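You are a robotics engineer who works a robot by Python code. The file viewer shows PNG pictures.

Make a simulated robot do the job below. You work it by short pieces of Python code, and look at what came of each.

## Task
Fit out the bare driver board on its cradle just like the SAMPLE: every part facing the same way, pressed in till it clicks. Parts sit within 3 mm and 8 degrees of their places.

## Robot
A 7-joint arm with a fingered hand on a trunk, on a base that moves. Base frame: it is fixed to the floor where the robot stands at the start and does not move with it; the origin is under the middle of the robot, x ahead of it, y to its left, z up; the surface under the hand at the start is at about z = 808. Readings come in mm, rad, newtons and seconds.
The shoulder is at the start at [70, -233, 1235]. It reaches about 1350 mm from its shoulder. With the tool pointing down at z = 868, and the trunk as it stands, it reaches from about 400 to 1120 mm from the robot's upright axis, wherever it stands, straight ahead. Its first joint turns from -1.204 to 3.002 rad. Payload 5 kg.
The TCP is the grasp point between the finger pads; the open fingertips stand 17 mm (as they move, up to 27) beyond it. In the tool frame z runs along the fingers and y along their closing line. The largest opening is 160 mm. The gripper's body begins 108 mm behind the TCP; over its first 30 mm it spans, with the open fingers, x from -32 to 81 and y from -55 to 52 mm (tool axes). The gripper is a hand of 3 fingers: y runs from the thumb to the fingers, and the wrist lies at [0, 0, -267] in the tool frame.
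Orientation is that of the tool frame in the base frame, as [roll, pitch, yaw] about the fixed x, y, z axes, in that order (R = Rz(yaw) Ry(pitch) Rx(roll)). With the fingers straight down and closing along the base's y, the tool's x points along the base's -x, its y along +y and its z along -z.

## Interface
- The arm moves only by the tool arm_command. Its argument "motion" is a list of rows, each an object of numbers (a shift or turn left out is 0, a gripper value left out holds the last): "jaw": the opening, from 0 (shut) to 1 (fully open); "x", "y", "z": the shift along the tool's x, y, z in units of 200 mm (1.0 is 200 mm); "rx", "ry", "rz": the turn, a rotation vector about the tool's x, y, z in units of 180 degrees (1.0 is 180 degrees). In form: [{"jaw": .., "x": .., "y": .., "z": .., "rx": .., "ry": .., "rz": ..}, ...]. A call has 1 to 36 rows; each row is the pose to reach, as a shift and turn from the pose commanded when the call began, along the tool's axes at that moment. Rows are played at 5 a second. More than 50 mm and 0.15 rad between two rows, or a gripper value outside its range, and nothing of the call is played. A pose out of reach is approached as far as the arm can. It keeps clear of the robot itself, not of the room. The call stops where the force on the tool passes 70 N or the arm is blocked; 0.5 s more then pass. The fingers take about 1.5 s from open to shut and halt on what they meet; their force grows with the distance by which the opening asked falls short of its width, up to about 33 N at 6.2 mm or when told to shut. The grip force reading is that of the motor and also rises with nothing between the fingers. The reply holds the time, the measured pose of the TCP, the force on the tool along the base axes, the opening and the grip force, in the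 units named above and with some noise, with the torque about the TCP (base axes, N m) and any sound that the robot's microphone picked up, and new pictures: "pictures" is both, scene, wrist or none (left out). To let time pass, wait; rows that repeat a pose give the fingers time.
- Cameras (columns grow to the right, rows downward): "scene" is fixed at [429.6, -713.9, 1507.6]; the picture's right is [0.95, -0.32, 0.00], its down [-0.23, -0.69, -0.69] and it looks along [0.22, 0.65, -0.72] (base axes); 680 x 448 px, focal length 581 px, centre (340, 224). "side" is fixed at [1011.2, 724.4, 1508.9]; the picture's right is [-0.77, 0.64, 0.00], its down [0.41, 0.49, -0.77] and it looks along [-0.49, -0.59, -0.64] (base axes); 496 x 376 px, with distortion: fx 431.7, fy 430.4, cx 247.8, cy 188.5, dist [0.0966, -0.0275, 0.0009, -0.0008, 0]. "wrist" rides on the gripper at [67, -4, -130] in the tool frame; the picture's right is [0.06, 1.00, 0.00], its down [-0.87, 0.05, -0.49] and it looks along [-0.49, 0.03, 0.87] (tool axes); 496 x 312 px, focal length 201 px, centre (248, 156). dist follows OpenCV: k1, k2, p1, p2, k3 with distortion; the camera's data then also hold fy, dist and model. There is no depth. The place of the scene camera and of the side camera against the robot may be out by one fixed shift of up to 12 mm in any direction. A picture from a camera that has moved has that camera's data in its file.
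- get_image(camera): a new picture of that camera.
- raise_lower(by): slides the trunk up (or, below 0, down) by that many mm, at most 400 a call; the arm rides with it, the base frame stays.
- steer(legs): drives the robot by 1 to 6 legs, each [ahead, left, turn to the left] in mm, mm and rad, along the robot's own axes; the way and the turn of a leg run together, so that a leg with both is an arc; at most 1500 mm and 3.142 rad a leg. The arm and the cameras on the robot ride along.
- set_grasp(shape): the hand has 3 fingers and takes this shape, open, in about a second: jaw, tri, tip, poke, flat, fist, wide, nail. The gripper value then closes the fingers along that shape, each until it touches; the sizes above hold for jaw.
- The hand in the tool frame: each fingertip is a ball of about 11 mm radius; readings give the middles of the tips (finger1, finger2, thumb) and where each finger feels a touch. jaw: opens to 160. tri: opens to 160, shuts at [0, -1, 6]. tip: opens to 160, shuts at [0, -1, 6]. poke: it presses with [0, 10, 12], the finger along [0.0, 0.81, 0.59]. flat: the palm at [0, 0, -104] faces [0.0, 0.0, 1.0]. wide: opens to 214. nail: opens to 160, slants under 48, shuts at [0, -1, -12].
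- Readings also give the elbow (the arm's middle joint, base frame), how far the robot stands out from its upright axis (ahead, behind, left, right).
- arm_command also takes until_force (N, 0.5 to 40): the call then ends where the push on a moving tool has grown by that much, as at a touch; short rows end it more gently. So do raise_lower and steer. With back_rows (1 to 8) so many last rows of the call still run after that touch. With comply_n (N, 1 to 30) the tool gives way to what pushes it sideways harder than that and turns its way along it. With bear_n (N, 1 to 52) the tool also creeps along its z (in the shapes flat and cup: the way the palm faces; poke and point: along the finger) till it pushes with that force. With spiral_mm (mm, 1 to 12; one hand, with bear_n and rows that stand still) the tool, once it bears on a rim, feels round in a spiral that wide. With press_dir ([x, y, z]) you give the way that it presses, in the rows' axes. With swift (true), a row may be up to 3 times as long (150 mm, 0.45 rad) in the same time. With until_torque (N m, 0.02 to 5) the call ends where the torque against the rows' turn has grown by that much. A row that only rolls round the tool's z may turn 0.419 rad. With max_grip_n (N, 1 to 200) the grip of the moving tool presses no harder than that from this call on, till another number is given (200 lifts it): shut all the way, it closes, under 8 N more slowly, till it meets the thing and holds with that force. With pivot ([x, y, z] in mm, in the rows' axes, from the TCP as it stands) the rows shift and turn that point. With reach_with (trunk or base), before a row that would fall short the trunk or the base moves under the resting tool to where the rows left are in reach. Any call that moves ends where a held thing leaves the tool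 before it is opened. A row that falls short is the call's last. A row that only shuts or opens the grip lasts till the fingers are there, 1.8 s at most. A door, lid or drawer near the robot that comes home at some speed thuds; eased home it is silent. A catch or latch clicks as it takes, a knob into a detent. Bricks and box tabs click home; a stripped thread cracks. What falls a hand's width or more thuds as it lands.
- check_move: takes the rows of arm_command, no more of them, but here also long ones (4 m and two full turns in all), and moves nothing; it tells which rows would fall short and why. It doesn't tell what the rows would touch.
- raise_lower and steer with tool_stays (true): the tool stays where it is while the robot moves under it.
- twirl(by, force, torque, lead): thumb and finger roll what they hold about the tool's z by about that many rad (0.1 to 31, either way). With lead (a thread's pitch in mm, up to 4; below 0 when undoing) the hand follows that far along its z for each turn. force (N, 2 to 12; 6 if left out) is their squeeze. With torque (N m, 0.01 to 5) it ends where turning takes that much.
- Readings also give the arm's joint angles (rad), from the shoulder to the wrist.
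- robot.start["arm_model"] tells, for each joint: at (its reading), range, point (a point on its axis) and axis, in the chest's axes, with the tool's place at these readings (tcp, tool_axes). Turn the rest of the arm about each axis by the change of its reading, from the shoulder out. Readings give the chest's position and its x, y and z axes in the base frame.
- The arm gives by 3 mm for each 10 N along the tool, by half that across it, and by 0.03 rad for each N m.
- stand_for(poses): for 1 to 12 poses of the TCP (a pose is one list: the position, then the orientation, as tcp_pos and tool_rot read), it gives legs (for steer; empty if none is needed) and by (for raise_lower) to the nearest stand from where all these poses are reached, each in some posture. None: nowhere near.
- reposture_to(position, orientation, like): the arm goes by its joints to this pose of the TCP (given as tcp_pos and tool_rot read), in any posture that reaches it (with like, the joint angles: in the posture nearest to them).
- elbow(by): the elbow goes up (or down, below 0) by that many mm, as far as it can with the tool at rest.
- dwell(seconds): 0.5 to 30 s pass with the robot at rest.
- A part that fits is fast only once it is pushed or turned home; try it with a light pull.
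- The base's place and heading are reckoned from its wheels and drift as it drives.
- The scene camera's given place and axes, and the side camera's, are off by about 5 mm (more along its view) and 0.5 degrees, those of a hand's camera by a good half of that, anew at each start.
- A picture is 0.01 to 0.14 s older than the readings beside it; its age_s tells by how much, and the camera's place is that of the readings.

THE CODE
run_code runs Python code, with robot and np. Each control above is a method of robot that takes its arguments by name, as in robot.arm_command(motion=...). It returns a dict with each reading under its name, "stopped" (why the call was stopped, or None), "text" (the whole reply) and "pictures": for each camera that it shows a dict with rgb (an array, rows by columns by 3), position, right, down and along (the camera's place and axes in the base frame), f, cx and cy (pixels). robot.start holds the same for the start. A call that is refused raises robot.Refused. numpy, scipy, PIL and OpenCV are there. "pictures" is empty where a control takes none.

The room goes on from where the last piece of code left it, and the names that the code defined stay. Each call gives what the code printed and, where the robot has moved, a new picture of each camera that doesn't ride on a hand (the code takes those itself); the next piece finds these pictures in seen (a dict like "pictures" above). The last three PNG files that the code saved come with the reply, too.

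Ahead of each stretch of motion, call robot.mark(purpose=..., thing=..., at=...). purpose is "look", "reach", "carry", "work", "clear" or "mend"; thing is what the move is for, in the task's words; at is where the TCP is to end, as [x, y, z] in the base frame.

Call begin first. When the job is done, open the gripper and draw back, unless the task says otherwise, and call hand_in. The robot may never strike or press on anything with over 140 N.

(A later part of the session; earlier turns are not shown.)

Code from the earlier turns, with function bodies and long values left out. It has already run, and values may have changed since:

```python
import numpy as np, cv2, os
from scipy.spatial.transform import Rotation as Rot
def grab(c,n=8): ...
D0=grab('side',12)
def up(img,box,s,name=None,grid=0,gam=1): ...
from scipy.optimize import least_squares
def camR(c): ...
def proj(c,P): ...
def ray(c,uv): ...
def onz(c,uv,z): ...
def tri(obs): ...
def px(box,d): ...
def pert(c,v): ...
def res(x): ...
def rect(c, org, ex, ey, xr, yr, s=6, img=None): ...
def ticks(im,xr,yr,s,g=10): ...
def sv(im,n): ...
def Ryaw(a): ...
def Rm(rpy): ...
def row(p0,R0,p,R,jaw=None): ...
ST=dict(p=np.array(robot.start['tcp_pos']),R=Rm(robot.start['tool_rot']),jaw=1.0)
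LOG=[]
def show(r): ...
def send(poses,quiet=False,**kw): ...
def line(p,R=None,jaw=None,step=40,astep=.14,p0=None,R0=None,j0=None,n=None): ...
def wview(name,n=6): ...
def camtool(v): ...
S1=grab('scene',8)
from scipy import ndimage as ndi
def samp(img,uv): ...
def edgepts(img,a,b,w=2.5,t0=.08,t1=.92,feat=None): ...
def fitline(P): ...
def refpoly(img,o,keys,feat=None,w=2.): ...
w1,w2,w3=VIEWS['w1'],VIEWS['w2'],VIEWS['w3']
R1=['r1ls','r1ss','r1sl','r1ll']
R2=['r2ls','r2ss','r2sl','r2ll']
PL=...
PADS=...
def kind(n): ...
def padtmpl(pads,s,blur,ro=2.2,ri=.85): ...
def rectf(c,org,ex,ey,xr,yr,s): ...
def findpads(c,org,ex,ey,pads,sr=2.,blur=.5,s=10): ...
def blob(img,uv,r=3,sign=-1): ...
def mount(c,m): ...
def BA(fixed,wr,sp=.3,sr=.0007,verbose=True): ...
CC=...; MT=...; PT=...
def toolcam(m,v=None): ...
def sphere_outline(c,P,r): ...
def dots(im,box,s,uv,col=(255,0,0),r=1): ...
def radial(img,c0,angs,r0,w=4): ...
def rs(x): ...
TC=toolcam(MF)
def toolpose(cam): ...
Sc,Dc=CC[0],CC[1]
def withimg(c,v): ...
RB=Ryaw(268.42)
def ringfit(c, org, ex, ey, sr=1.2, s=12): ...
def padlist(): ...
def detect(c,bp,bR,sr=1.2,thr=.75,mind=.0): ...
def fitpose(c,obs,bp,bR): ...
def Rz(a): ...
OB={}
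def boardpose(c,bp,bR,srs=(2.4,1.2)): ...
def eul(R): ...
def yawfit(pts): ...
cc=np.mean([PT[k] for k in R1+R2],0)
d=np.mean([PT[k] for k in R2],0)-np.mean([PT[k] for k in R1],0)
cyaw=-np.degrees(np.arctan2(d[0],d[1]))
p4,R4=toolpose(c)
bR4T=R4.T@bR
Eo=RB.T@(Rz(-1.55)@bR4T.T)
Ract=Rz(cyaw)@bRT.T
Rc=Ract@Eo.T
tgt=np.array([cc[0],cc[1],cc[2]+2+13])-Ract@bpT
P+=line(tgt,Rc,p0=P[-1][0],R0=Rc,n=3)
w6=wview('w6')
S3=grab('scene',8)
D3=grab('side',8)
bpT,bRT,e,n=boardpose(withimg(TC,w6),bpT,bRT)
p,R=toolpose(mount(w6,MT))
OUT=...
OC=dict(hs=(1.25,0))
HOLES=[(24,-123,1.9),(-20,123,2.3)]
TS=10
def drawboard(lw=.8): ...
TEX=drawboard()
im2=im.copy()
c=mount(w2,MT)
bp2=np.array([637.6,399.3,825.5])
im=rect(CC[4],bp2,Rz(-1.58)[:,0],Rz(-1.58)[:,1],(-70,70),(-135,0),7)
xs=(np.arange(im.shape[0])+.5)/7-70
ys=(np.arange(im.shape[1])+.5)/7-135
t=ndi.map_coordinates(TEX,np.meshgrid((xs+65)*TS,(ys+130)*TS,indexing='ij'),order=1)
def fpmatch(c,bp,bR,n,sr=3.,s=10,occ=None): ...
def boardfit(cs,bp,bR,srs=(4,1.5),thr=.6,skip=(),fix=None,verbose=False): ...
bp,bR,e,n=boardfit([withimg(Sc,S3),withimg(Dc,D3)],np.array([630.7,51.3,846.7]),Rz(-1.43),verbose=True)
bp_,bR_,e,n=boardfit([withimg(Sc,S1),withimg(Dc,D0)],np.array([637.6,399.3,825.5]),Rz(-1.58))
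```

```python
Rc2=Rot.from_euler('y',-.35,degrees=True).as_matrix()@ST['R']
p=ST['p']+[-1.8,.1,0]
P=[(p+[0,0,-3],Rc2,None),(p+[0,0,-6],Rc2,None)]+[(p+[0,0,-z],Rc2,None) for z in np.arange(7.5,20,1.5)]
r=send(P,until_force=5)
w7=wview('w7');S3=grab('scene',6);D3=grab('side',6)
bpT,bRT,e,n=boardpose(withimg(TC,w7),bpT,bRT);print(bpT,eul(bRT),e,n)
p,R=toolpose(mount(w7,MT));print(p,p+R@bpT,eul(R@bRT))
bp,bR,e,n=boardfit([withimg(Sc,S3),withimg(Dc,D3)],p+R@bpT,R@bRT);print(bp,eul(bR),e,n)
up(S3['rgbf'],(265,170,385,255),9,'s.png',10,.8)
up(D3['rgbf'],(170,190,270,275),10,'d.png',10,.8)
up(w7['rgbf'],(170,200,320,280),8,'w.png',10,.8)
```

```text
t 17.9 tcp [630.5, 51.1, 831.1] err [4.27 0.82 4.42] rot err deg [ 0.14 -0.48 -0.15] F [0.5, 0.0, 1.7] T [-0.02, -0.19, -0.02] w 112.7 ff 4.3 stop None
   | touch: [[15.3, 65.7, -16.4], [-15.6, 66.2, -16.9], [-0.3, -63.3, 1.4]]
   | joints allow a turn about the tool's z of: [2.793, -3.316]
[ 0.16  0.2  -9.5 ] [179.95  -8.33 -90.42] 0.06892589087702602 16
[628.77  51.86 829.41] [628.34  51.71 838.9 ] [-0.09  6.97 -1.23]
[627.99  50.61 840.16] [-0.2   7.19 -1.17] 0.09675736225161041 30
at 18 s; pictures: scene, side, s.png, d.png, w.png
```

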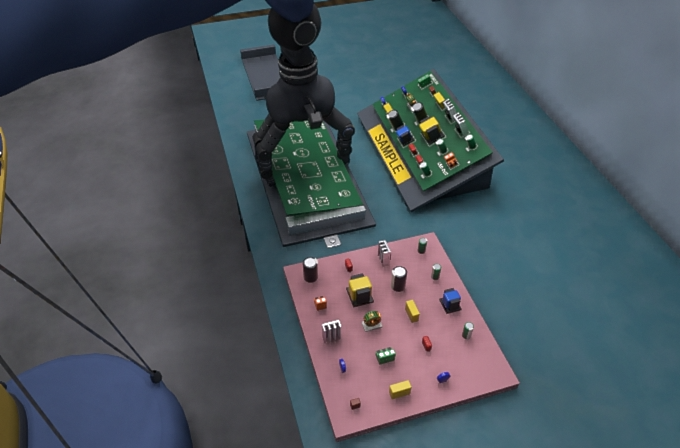

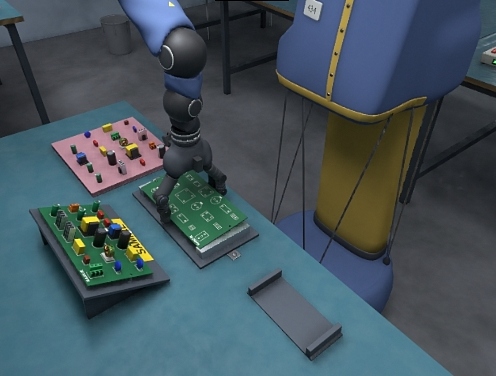

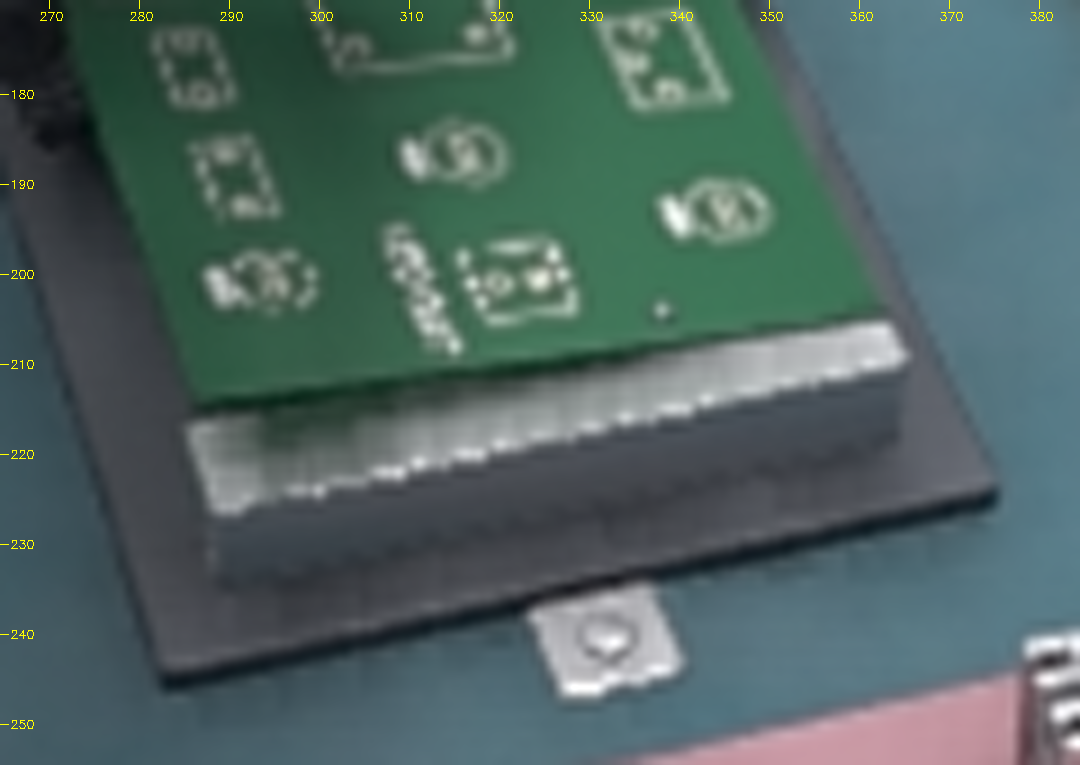

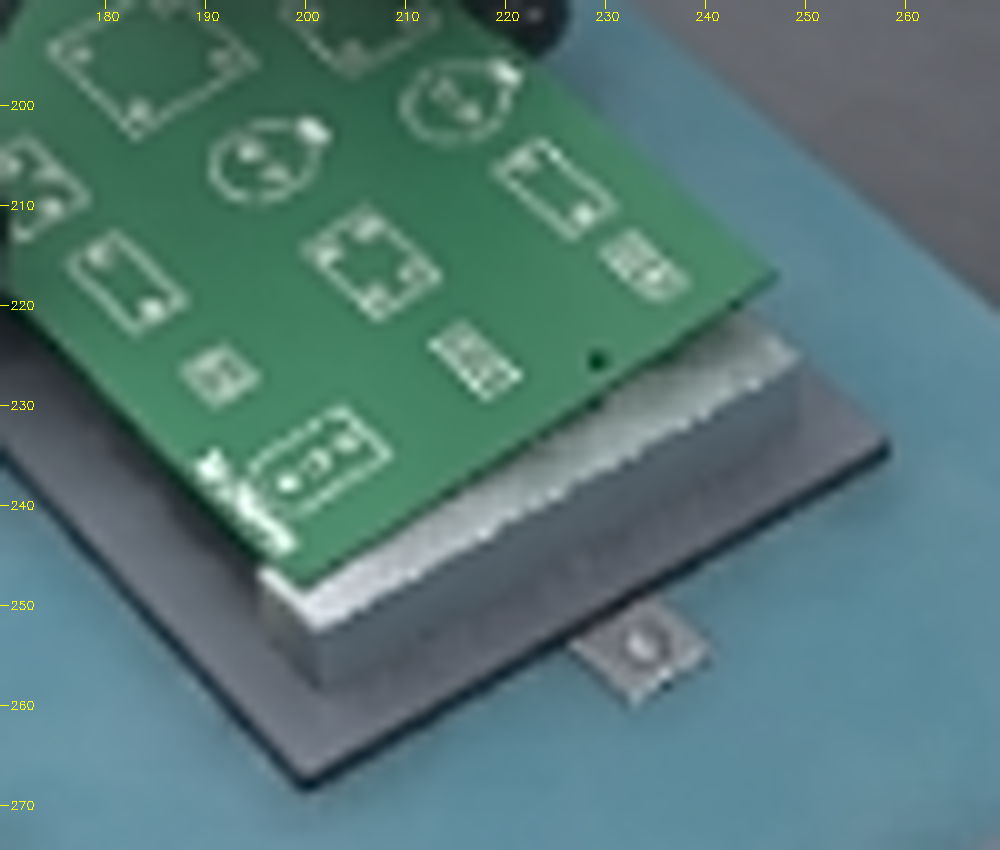

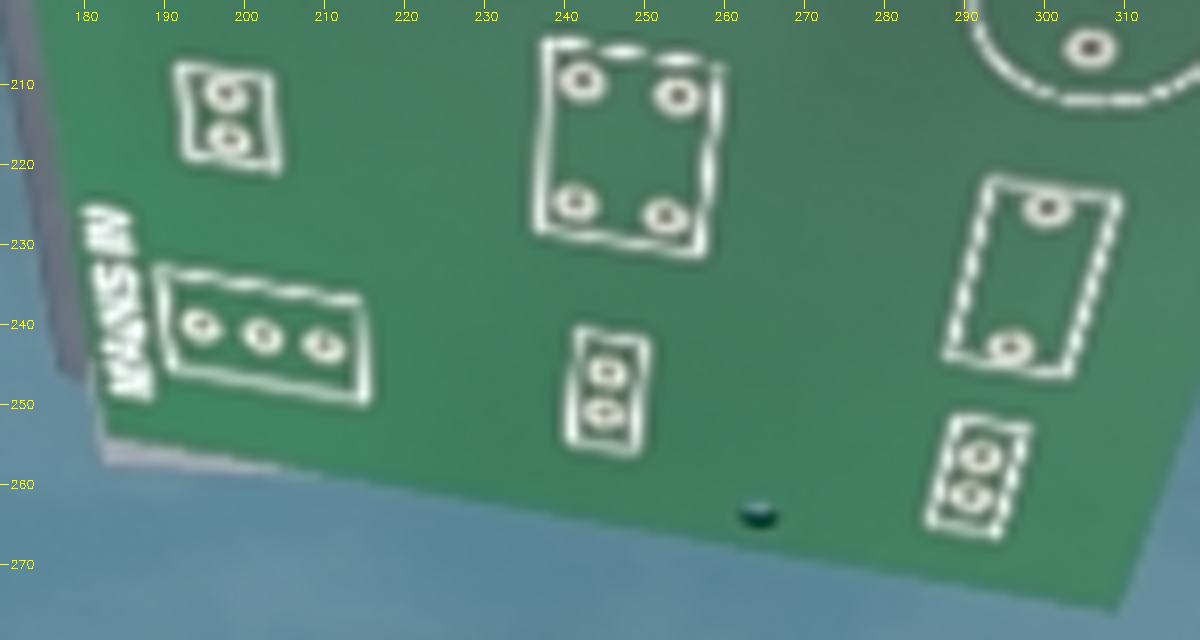

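```python
robot.mark(purpose='mend',thing='bare driver board',at=[629,51,829])
p=ST['p']+[.6,0,0]
r=send([(p,ST['R'],j/160) for j in(122,126,130,134,139,146,146)]);print(r['fingertips'])
w8=wview('w8');S3=grab('scene',6);D3=grab('side',6)
bp,bR,e,n=boardfit([withimg(Sc,S3),withimg(Dc,D3)],np.array([628.5,50.5,834]),Rz(-1.3),srs=(6,3,1.5));print(bp,eul(bR),e,n)
c=mount(w8,MT);bp_,bR_,e,n=boardfit([c],bp,bR);print(bp_,eul(bR_),e,n,toolpose(c)[0])
up(S3['rgbf'],(265,170,385,255),9,'s.png',10,.8)
up(D3['rgbf'],(170,190,270,275),10,'d.png',10,.8)
up(w8['rgbf'],(170,200,320,280),8,'w.png',10,.8)
```

```text
t 20.9 tcp [629.9, 50.9, 829.5] err [3.07 0.62 2.82] rot err deg [ 0.09 -0.08 -0.09] F [1.3, 0.4, -1.3] T [-0.03, 0.0, -0.02] w 143.7 ff 0.1 stop None
   | mean force: [0.02, 0.22, -0.03]
   | joints allow a turn about the tool's z of: [2.793, -3.316]
[[14.5, 84.4, 5.1], [-15.0, 83.9, 6.4], [-0.3, -85.0, 5.5]]
[629.18  50.89 832.35] [-0.2   0.21 -1.51] 0.0996860248544513 31
[628.86  51.61 830.61] [-0.12 -0.12 -1.55] 0.058923578903159676 16 [628.64  51.71 827.39]
at 21 s; pictures: scene, side, s.png, d.png, w.png
```

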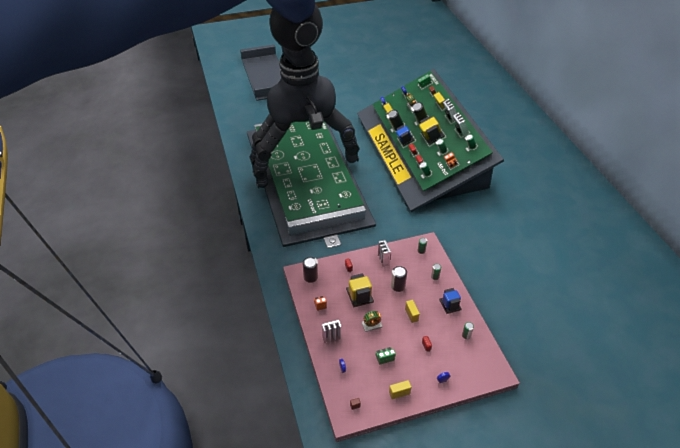

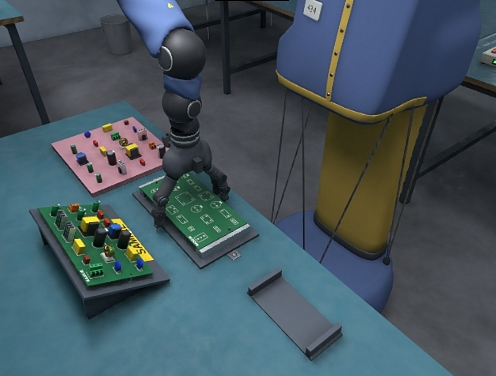

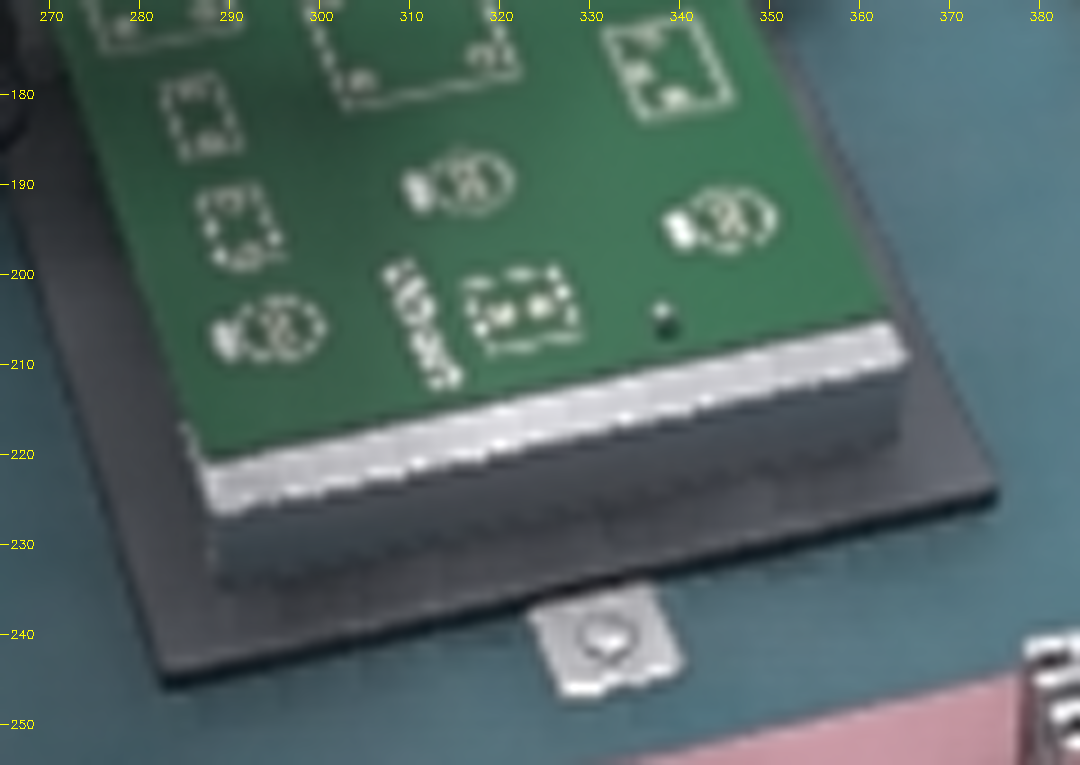

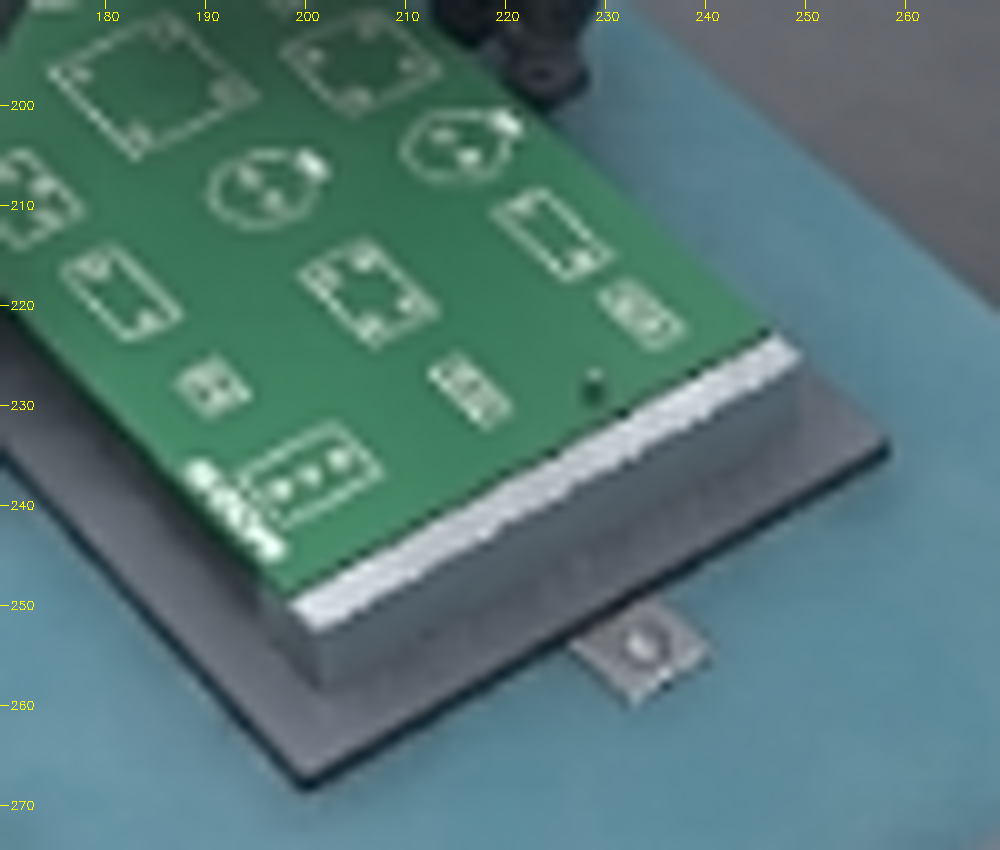

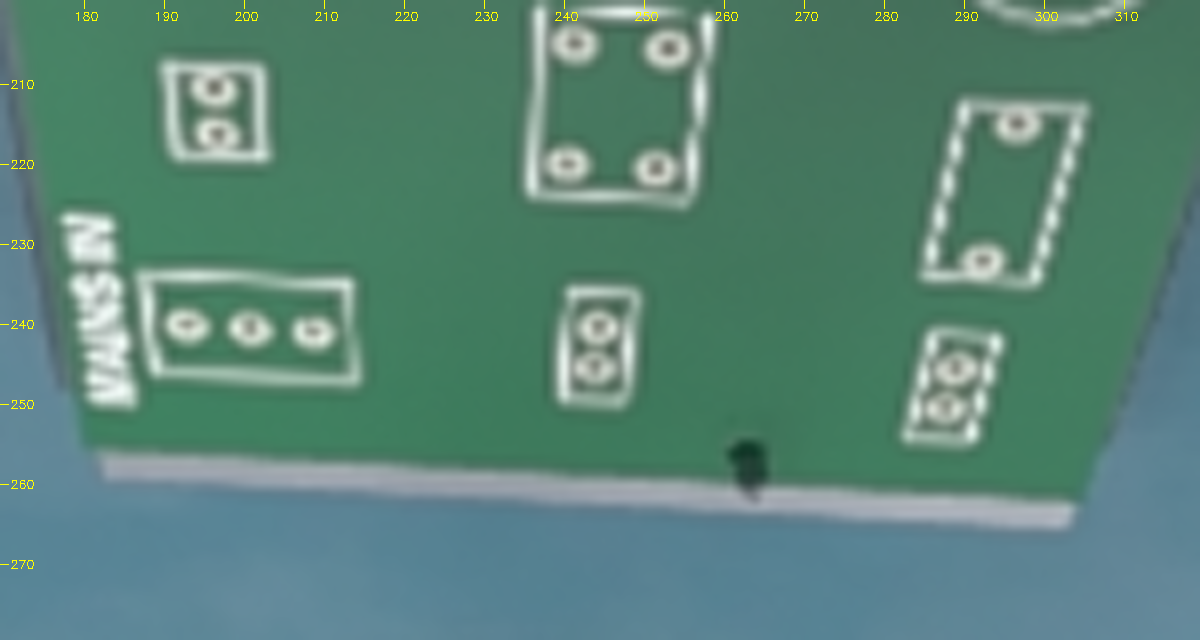

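```python
BRD=dict(p=np.array([629.0,51.2,831.5]),R=Rz(-1.52))
fS=px((280,225,6),dict(bcap1=(181,222),red1=(410,222),hs2=(627,128),gcap1=(858,93),orange=(245,451),yelT=(482,348),bcap2=(718,279),gcap2=(939,251),hs1=(310,602),toroid=(552,530),ybox2=(795,495),blueT=(1032,418),disc1=(375,820),gterm=(641,770),red2=(880,700),gcap3=(1135,605),fuse=(452,1060),ybox1=(724,970),disc2=(982,890)))
fD=px((45,110,10),dict(bcap1=(1163,360),red1=(972,503),hs2=(763,523),gcap1=(533,643),orange=(1068,333),yelT=(868,362),bcap2=(657,425),gcap2=(444,541),hs1=(975,202),toroid=(785,285),ybox2=(580,387),blueT=(358,450),disc1=(890,170),gterm=(698,232),red2=(503,322),gcap3=(280,355),fuse=(812,112),ybox1=(617,152),disc2=(422,220)))
fW=px((70,0,8),dict(bcap1=(1192,72),red1=(1198,398),hs2=(1183,665),gcap1=(1184,912),orange=(925,50),yelT=(947,373),bcap2=(956,661),gcap2=(977,889),toroid=(705,350),ybox2=(751,628),blueT=(768,870),gterm=(458,324),red2=(535,604),gcap3=(553,857),ybox1=(229,302),disc2=(305,585)))
Wc=CC[2]
fc=np.mean([PT[k] for k in('fss','fsl','fls','fll')],0);d=PT['fsl']+PT['fll']-PT['fss']-PT['fls'];fyaw=-np.degrees(np.arctan2(d[0],d[1]));print(fc,fyaw)
FP={}
for k in fS:
    FP[k]=tri([(Sc,fS[k]),(Dc,fD[k])]+([(Wc,fW[k])] if k in fW else []));print(k,FP[k],Rz(fyaw).T@(FP[k]-fc))
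```

```text
[ 654.44 -294.18  814.9 ] -1.44688885509849
bcap1 [ 567.88 -183.91  850.22] [-89.32 108.05  35.32]
red1 [ 627.24 -185.5   829.05] [-29.93 107.96  14.15]
hs2 [ 683.42 -187.37  846.78] [ 26.27 107.51  31.88]
gcap1 [ 746.96 -188.49  838.25] [ 89.83 107.99  23.35]
orange [ 566.24 -241.43  830.49] [-89.5   50.51  15.59]
yelT [ 625.73 -239.59  845.14] [-30.07  53.85  30.25]
bcap2 [ 685.46 -241.06  849.47] [29.68 53.88 34.58]
gcap2 [ 744.72 -242.72  838.35] [88.96 53.73 23.46]
hs1 [ 564.01 -294.84  845.81] [-90.38  -2.94  30.92]
toroid [ 623.94 -292.49  843.13] [-30.53   0.92  28.23]
ybox2 [ 684.24 -294.9   833.07] [29.81  0.04 18.18]
blueT [ 743.81 -296.28  838.16] [89.39  0.16 23.26]
disc1 [ 564.13 -345.11  833.31] [-88.99 -53.2   18.41]
gterm [ 622.96 -351.15  832.11] [-30.03 -57.75  17.21]
red2 [ 682.76 -348.91  826.84] [ 29.7  -54.    11.94]
gcap3 [ 742.48 -350.87  839.3 ] [ 89.45 -54.45  24.4 ]
fuse [ 562.15 -399.73  827.21] [ -89.59 -107.85   12.32]
ybox1 [ 621.87 -401.53  833.9 ] [ -29.84 -108.13   19.  ]
disc2 [ 681.15 -401.47  833.36] [  29.42 -106.58   18.46]
at 21 s; pictures: none, as the robot has not moved
```

```python
p,R=toolpose(mount(w8,MT));ST['p']=p
RB=Ryaw(268.5)@Eo.T
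robot.mark(purpose='clear',thing='bare driver board',at=[628,-120,910])
p=ST['p']
P=[(p+[0,0,12],RB,None),(p+[0,-5,35],RB,None),(p+[0,-30,62],RB,None),(p+[0,-70,78],RB,None),(p+[0,-112,83],RB,None),(p+[0,-150,83],RB,None),(p+[0,-172,83],RB,None)]
r=send(P)
r=robot.set_grasp(shape='tip');print(r['text']);ST['jaw']=1.;LOG.append((dict(ST),{},{k:v for k,v in r.items() if k!='pictures'}))
w9=wview('w9');S4=grab('scene',6);D4=grab('side',6)
up(w9['rgbf'],(0,0,496,312),3,'w.png',20,.8)
up(S4['rgbf'],(230,20,450,280),5,'s.png',20,.7)
up(D4['rgbf'],(60,20,260,220),6,'d.png',20,.7)
```

```text
t 22.8 tcp [630.9, -120.9, 912.8] err [ 2.26 -0.61  2.41] rot err deg [ 0.25  0.05 -0.07] F [0.3, -0.3, -0.8] T [-0.02, 0.01, 0.02] w 143.7 ff 0.1 stop None
   | joints allow a turn about the tool's z of: [2.967, -2.967]
time_s: 23.7
tcp_pos: [630.9, -121.1, 912.8]
tool_rot: [3.138, -0.004, -1.597]
ft_force: [0.0, -1.1, -0.4]
wrist_torque: [-0.01, 0.01, 0.0]
grip_width: 158.9
finger_force: 0.1
shape: tip
fingertips: [[15.2, 89.5, 6.3], [-14.8, 91.3, 6.6], [-0.2, -91.4, 4.8]]
joint angles: [2.093, 0.518, -2.164, 2.145, -1.075, 0.211, -0.002]
elbow: [515.5, -484.4, 1466.7]
trunk travel left (down, up): [-625.0, 315.0]
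robot x, y, heading: [0.3, 0.4, -0.002]
stands out: [738.0, 280.0, 280.0, 584.0]
chest position: [5.0, -4.7, 1233.0]
chest axes: [[1.0, 0.0, -0.0044], [0.0, 1.0, 0.0033], [0.0044, -0.0033, 1.0]]
at 24 s; pictures: scene, side, w.png, s.png, d.png
```

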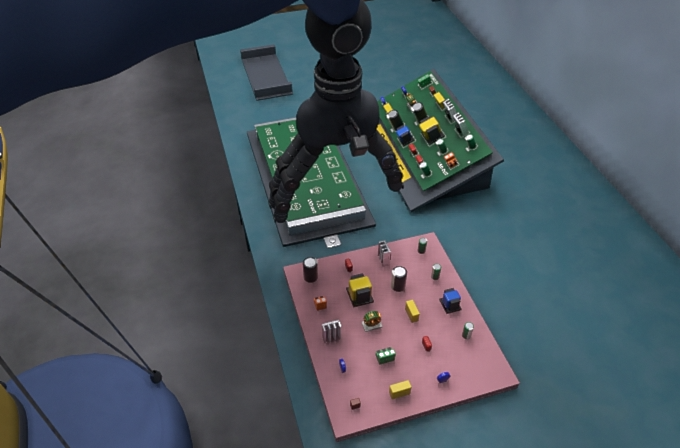

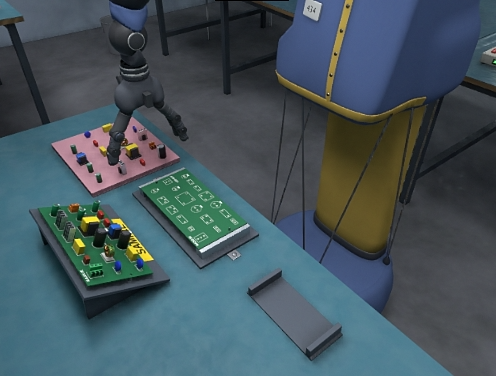

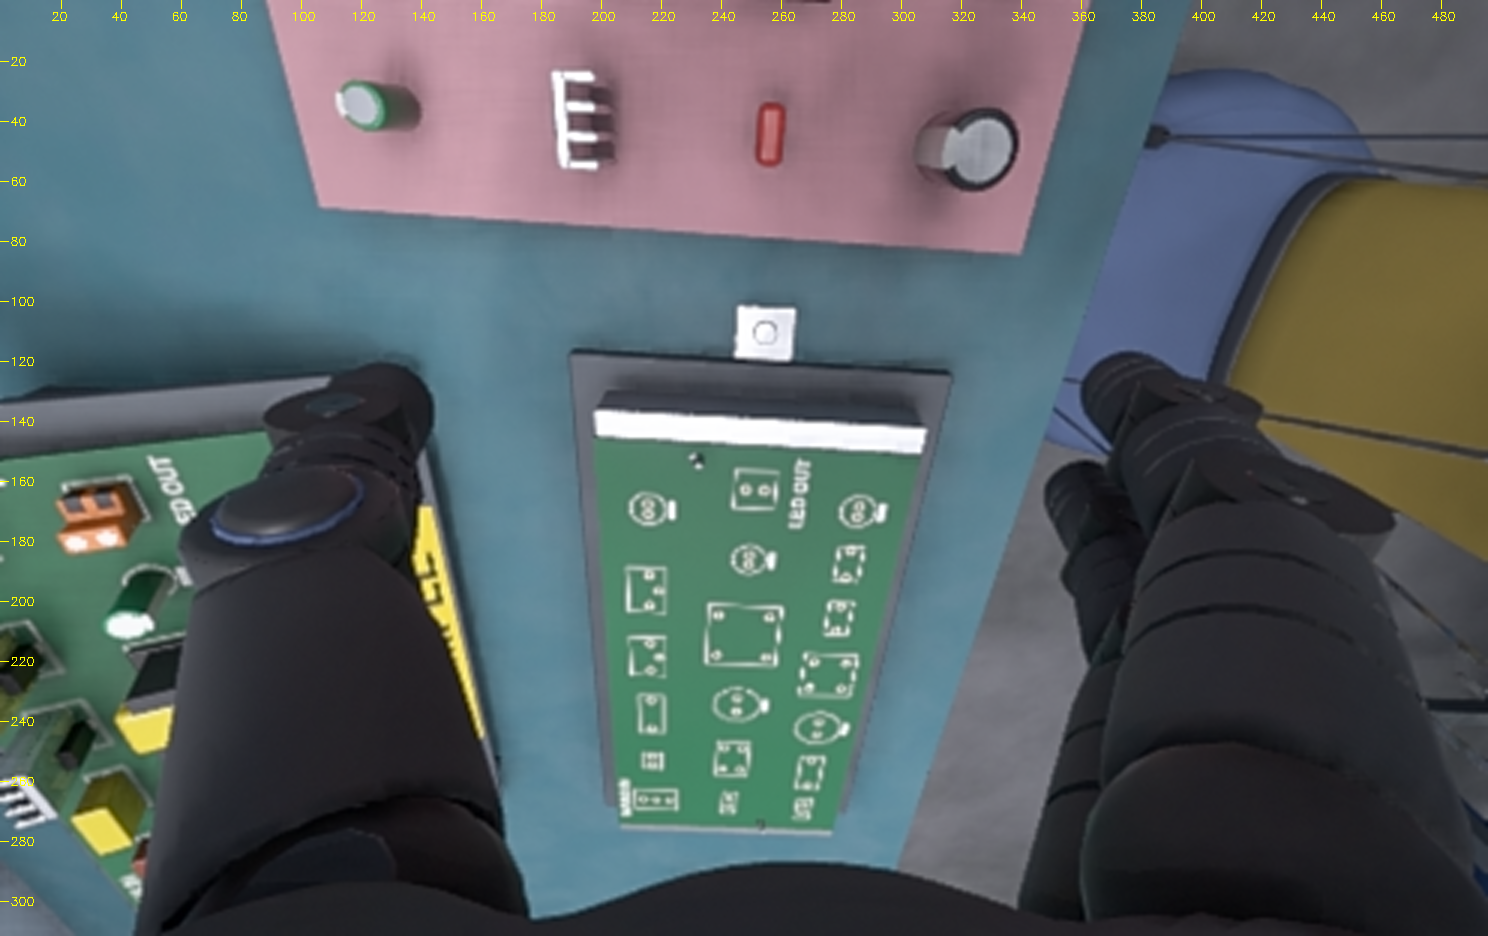

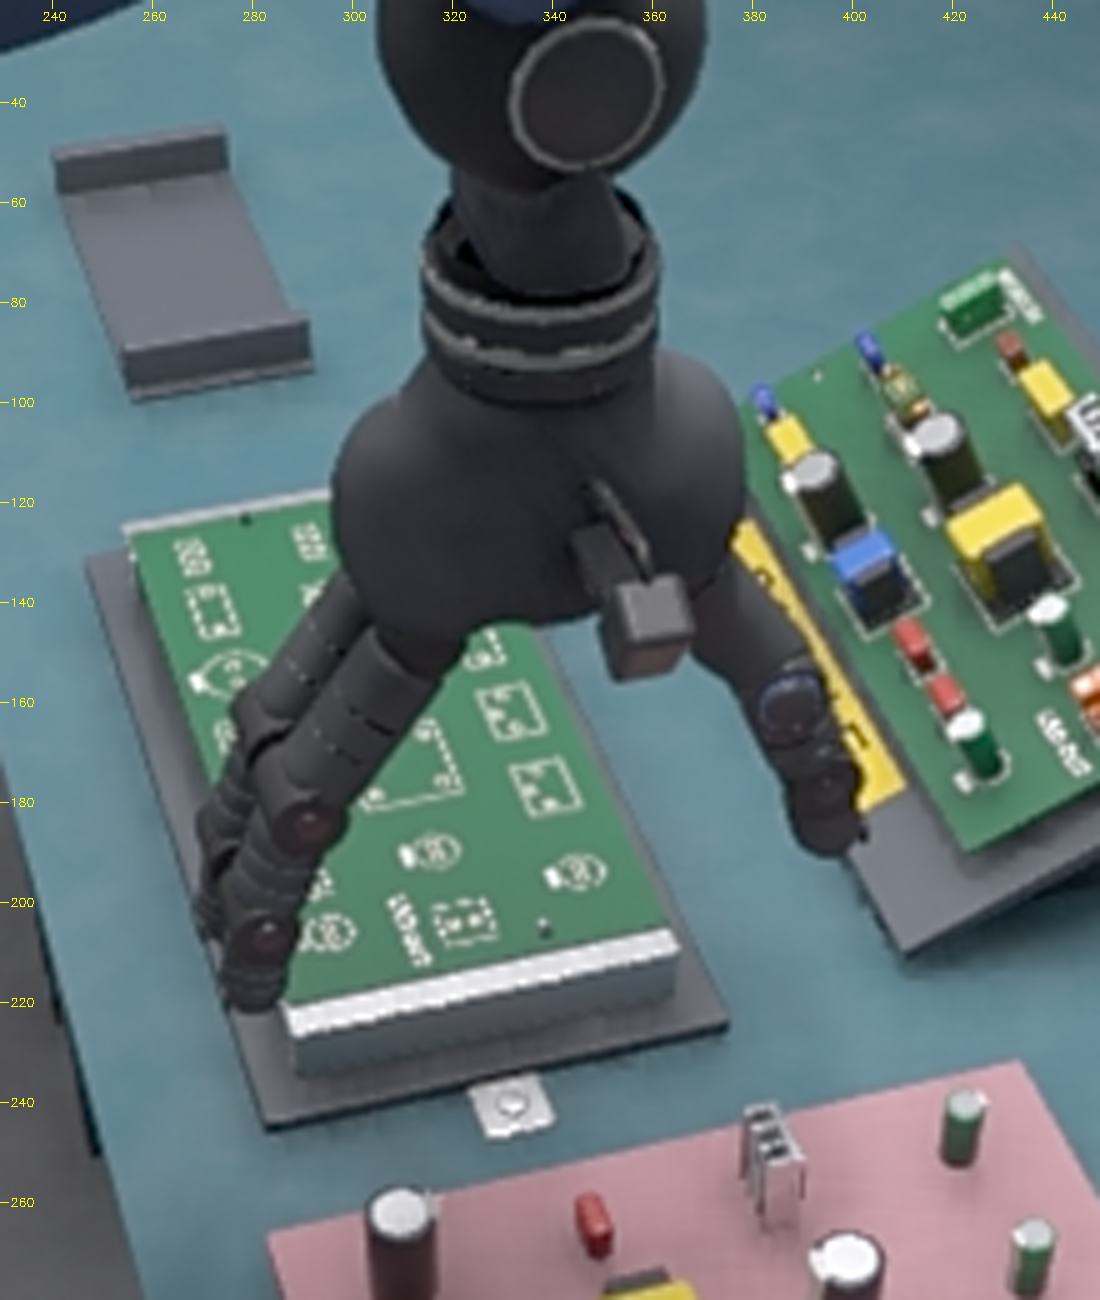

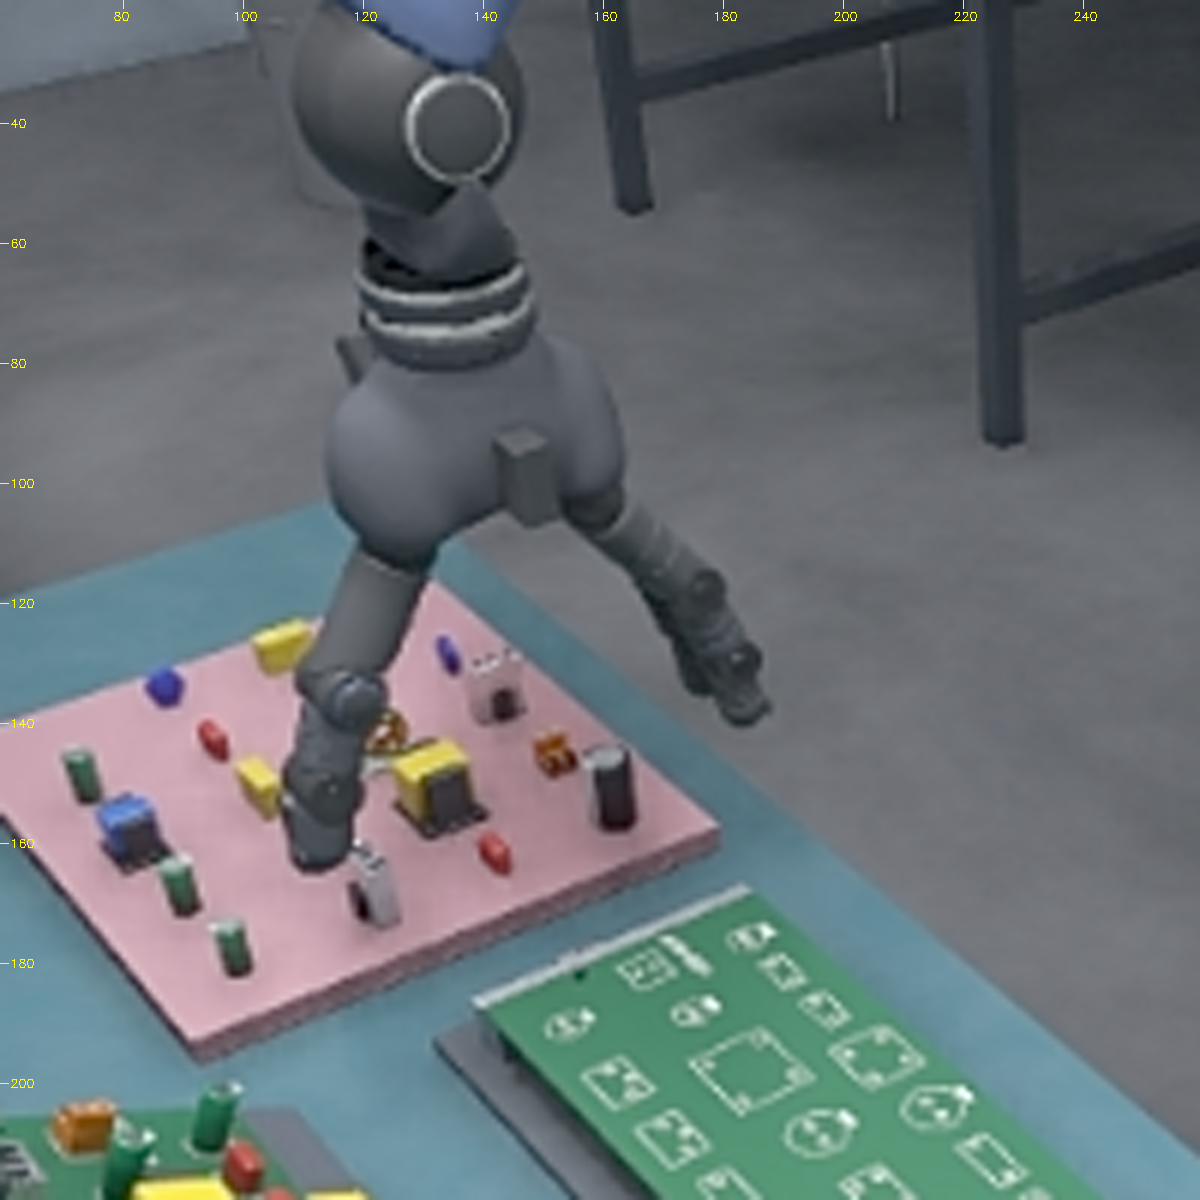

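```python
c=mount(w9,MT);bp_,bR_,e,n=boardfit([c],BRD['p'],BRD['R']);print(bp_,eul(bR_),e,n,toolpose(c)[0],ST['p'])
robot.mark(purpose='reach',thing='red film capacitor',at=[627,-186,832])
P=line([626.3,-186,866],RB,jaw=18/160,n=8)
r=send(P);print(r['fingertips'])
w10=wview('w10');S4=grab('scene',6);D4=grab('side',6)
c=mount(w10,MT);p,R=toolpose(c);print(p,eul(R))
up(w10['rgbf'],(0,0,496,312),3,'w.png',20,.8)
a=ticks(rect(withimg(Sc,S4),p,R[:,2],R[:,1],(-140,60),(-100,100),5),(-140,60),(-100,100),5);sv(a,'s.png')
up(D4['rgbf'],(80,40,200,190),7,'d.png',20,.7)
```

```text
[628.71  49.86 831.27] [-0.09 -0.17 -1.42] 0.0854217107240748 19 [ 629.58 -122.9   911.1 ] [ 628.64 -120.29  910.39]
t 25.7 tcp [628.0, -188.0, 869.0] err [ 1.7 -2.   3. ] rot err deg [ 0.08  0.11 -0.19] F [0.5, -0.3, 0.5] T [0.02, 0.02, 0.01] w 41.9 ff 0.1 stop None
   | joints allow a turn about the tool's z of: [3.142, -2.793]
[[14.8, 24.5, 5.8], [-15.4, 25.1, 6.3], [-0.1, -39.7, 5.1]]
[ 627.4  -186.69  867.33] [179.79  -0.18 -91.56]
at 26 s; pictures: scene, side, w.png, s.png, d.png
```

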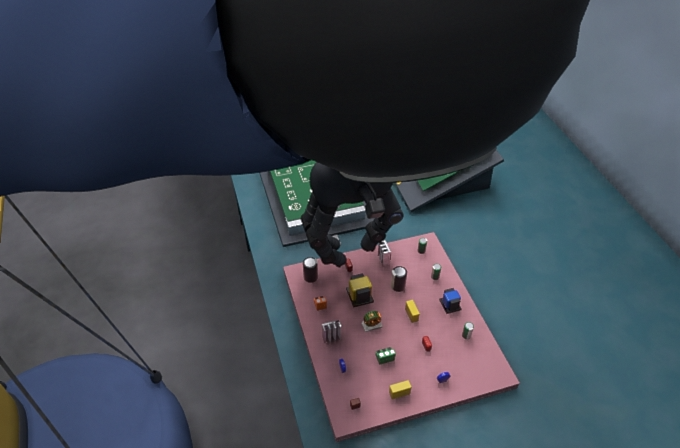

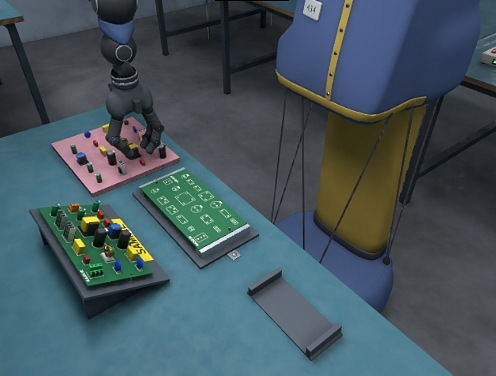

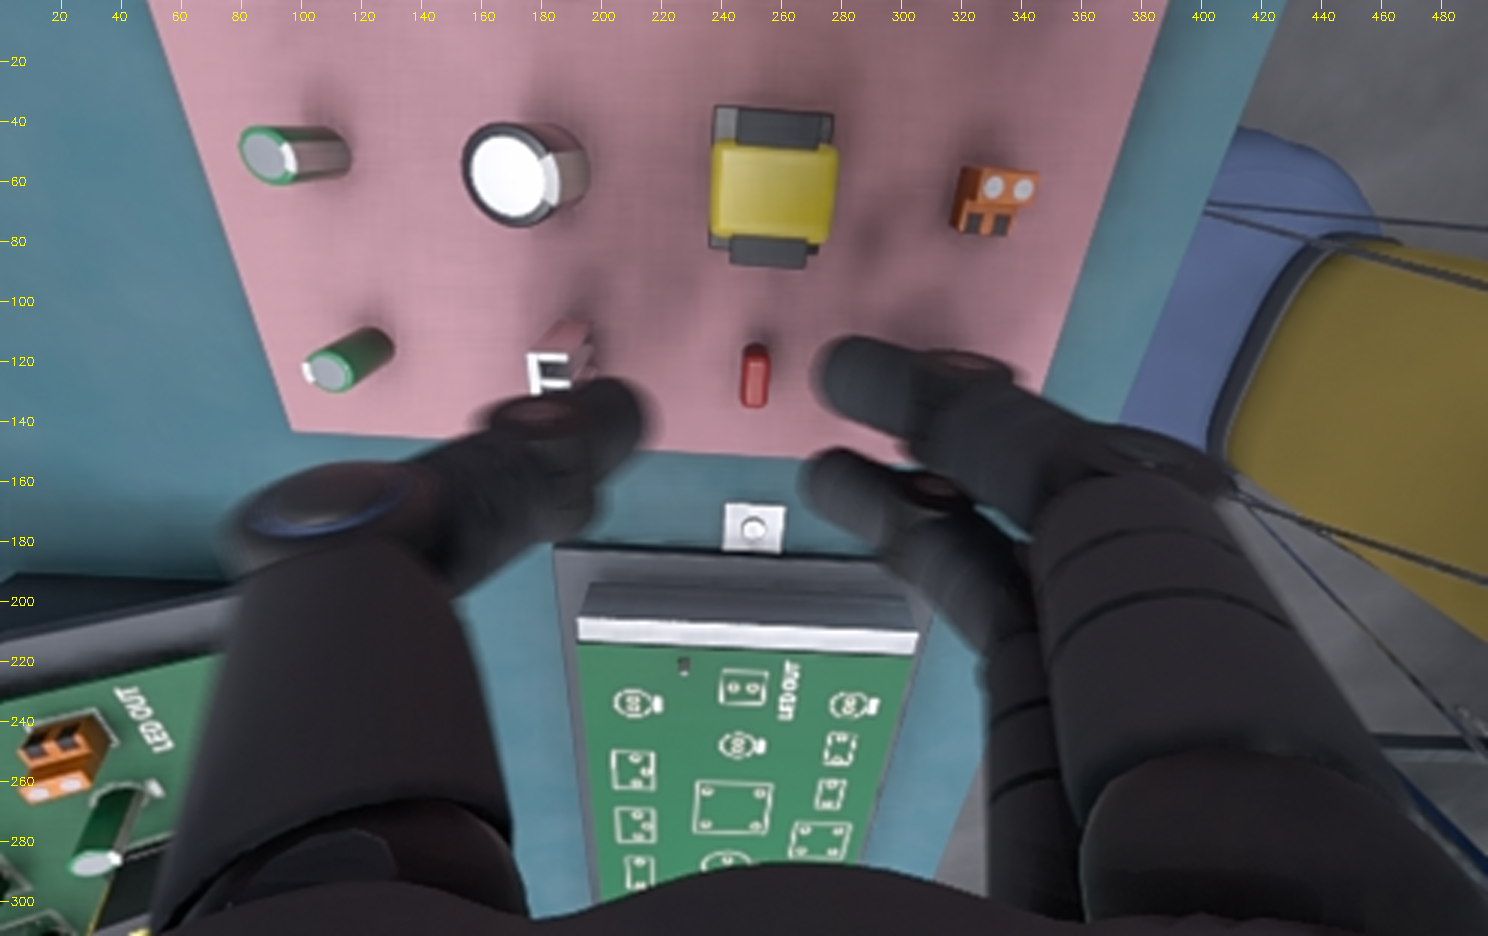

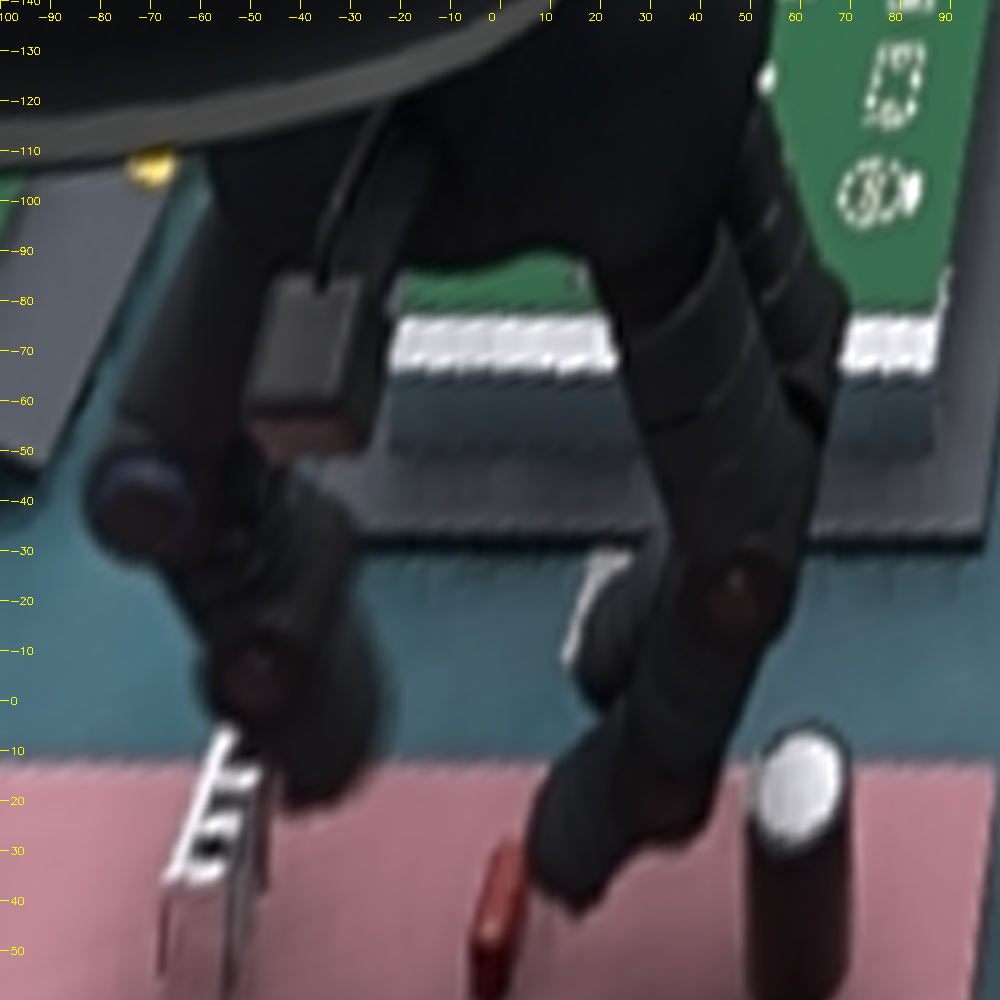

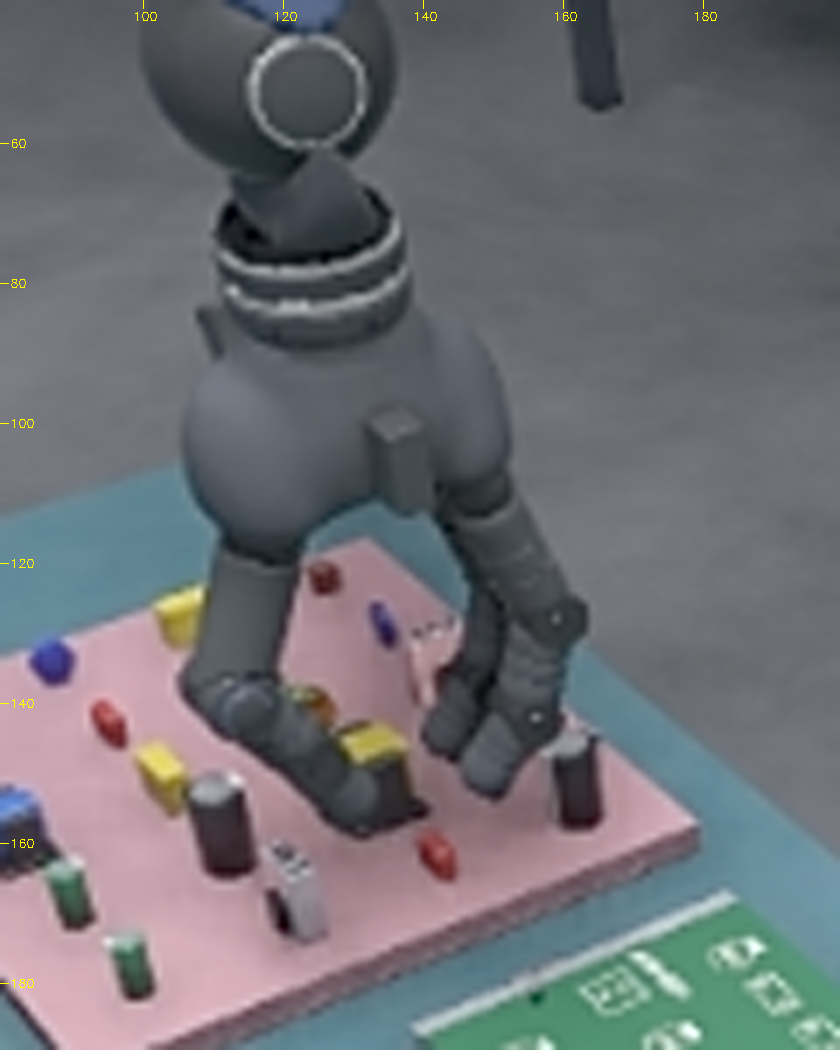

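```python
w10=wview('w10');S4=grab('scene',6);D4=grab('side',6)
c=mount(w10,MT);p,R=toolpose(c);print(p,eul(R))
r=robot.check_move(motion=[dict(x=0)]);print(r['text'])
up(w10['rgbf'],(0,0,496,312),3,'w.png',20,.7)
a=ticks(rect(withimg(Sc,S4),p,R[:,2],R[:,1],(-140,60),(-100,100),5),(-140,60),(-100,100),5);sv(np.uint8(255*(a/255)**.6),'s.png')
up(D4['rgbf'],(80,40,200,190),7,'d.png',20,.7)
```

```text
[ 627.31 -186.38  865.87] [179.86  -0.26 -91.54]
every row is in reach
fingertips at the last pose, as now bent (base frame): [[607.0, -201.0, 862.0], [607.0, -171.0, 862.0], [653.0, -187.0, 863.0]]
at 26 s; pictures: scene, side, w.png, s.png, d.png
```

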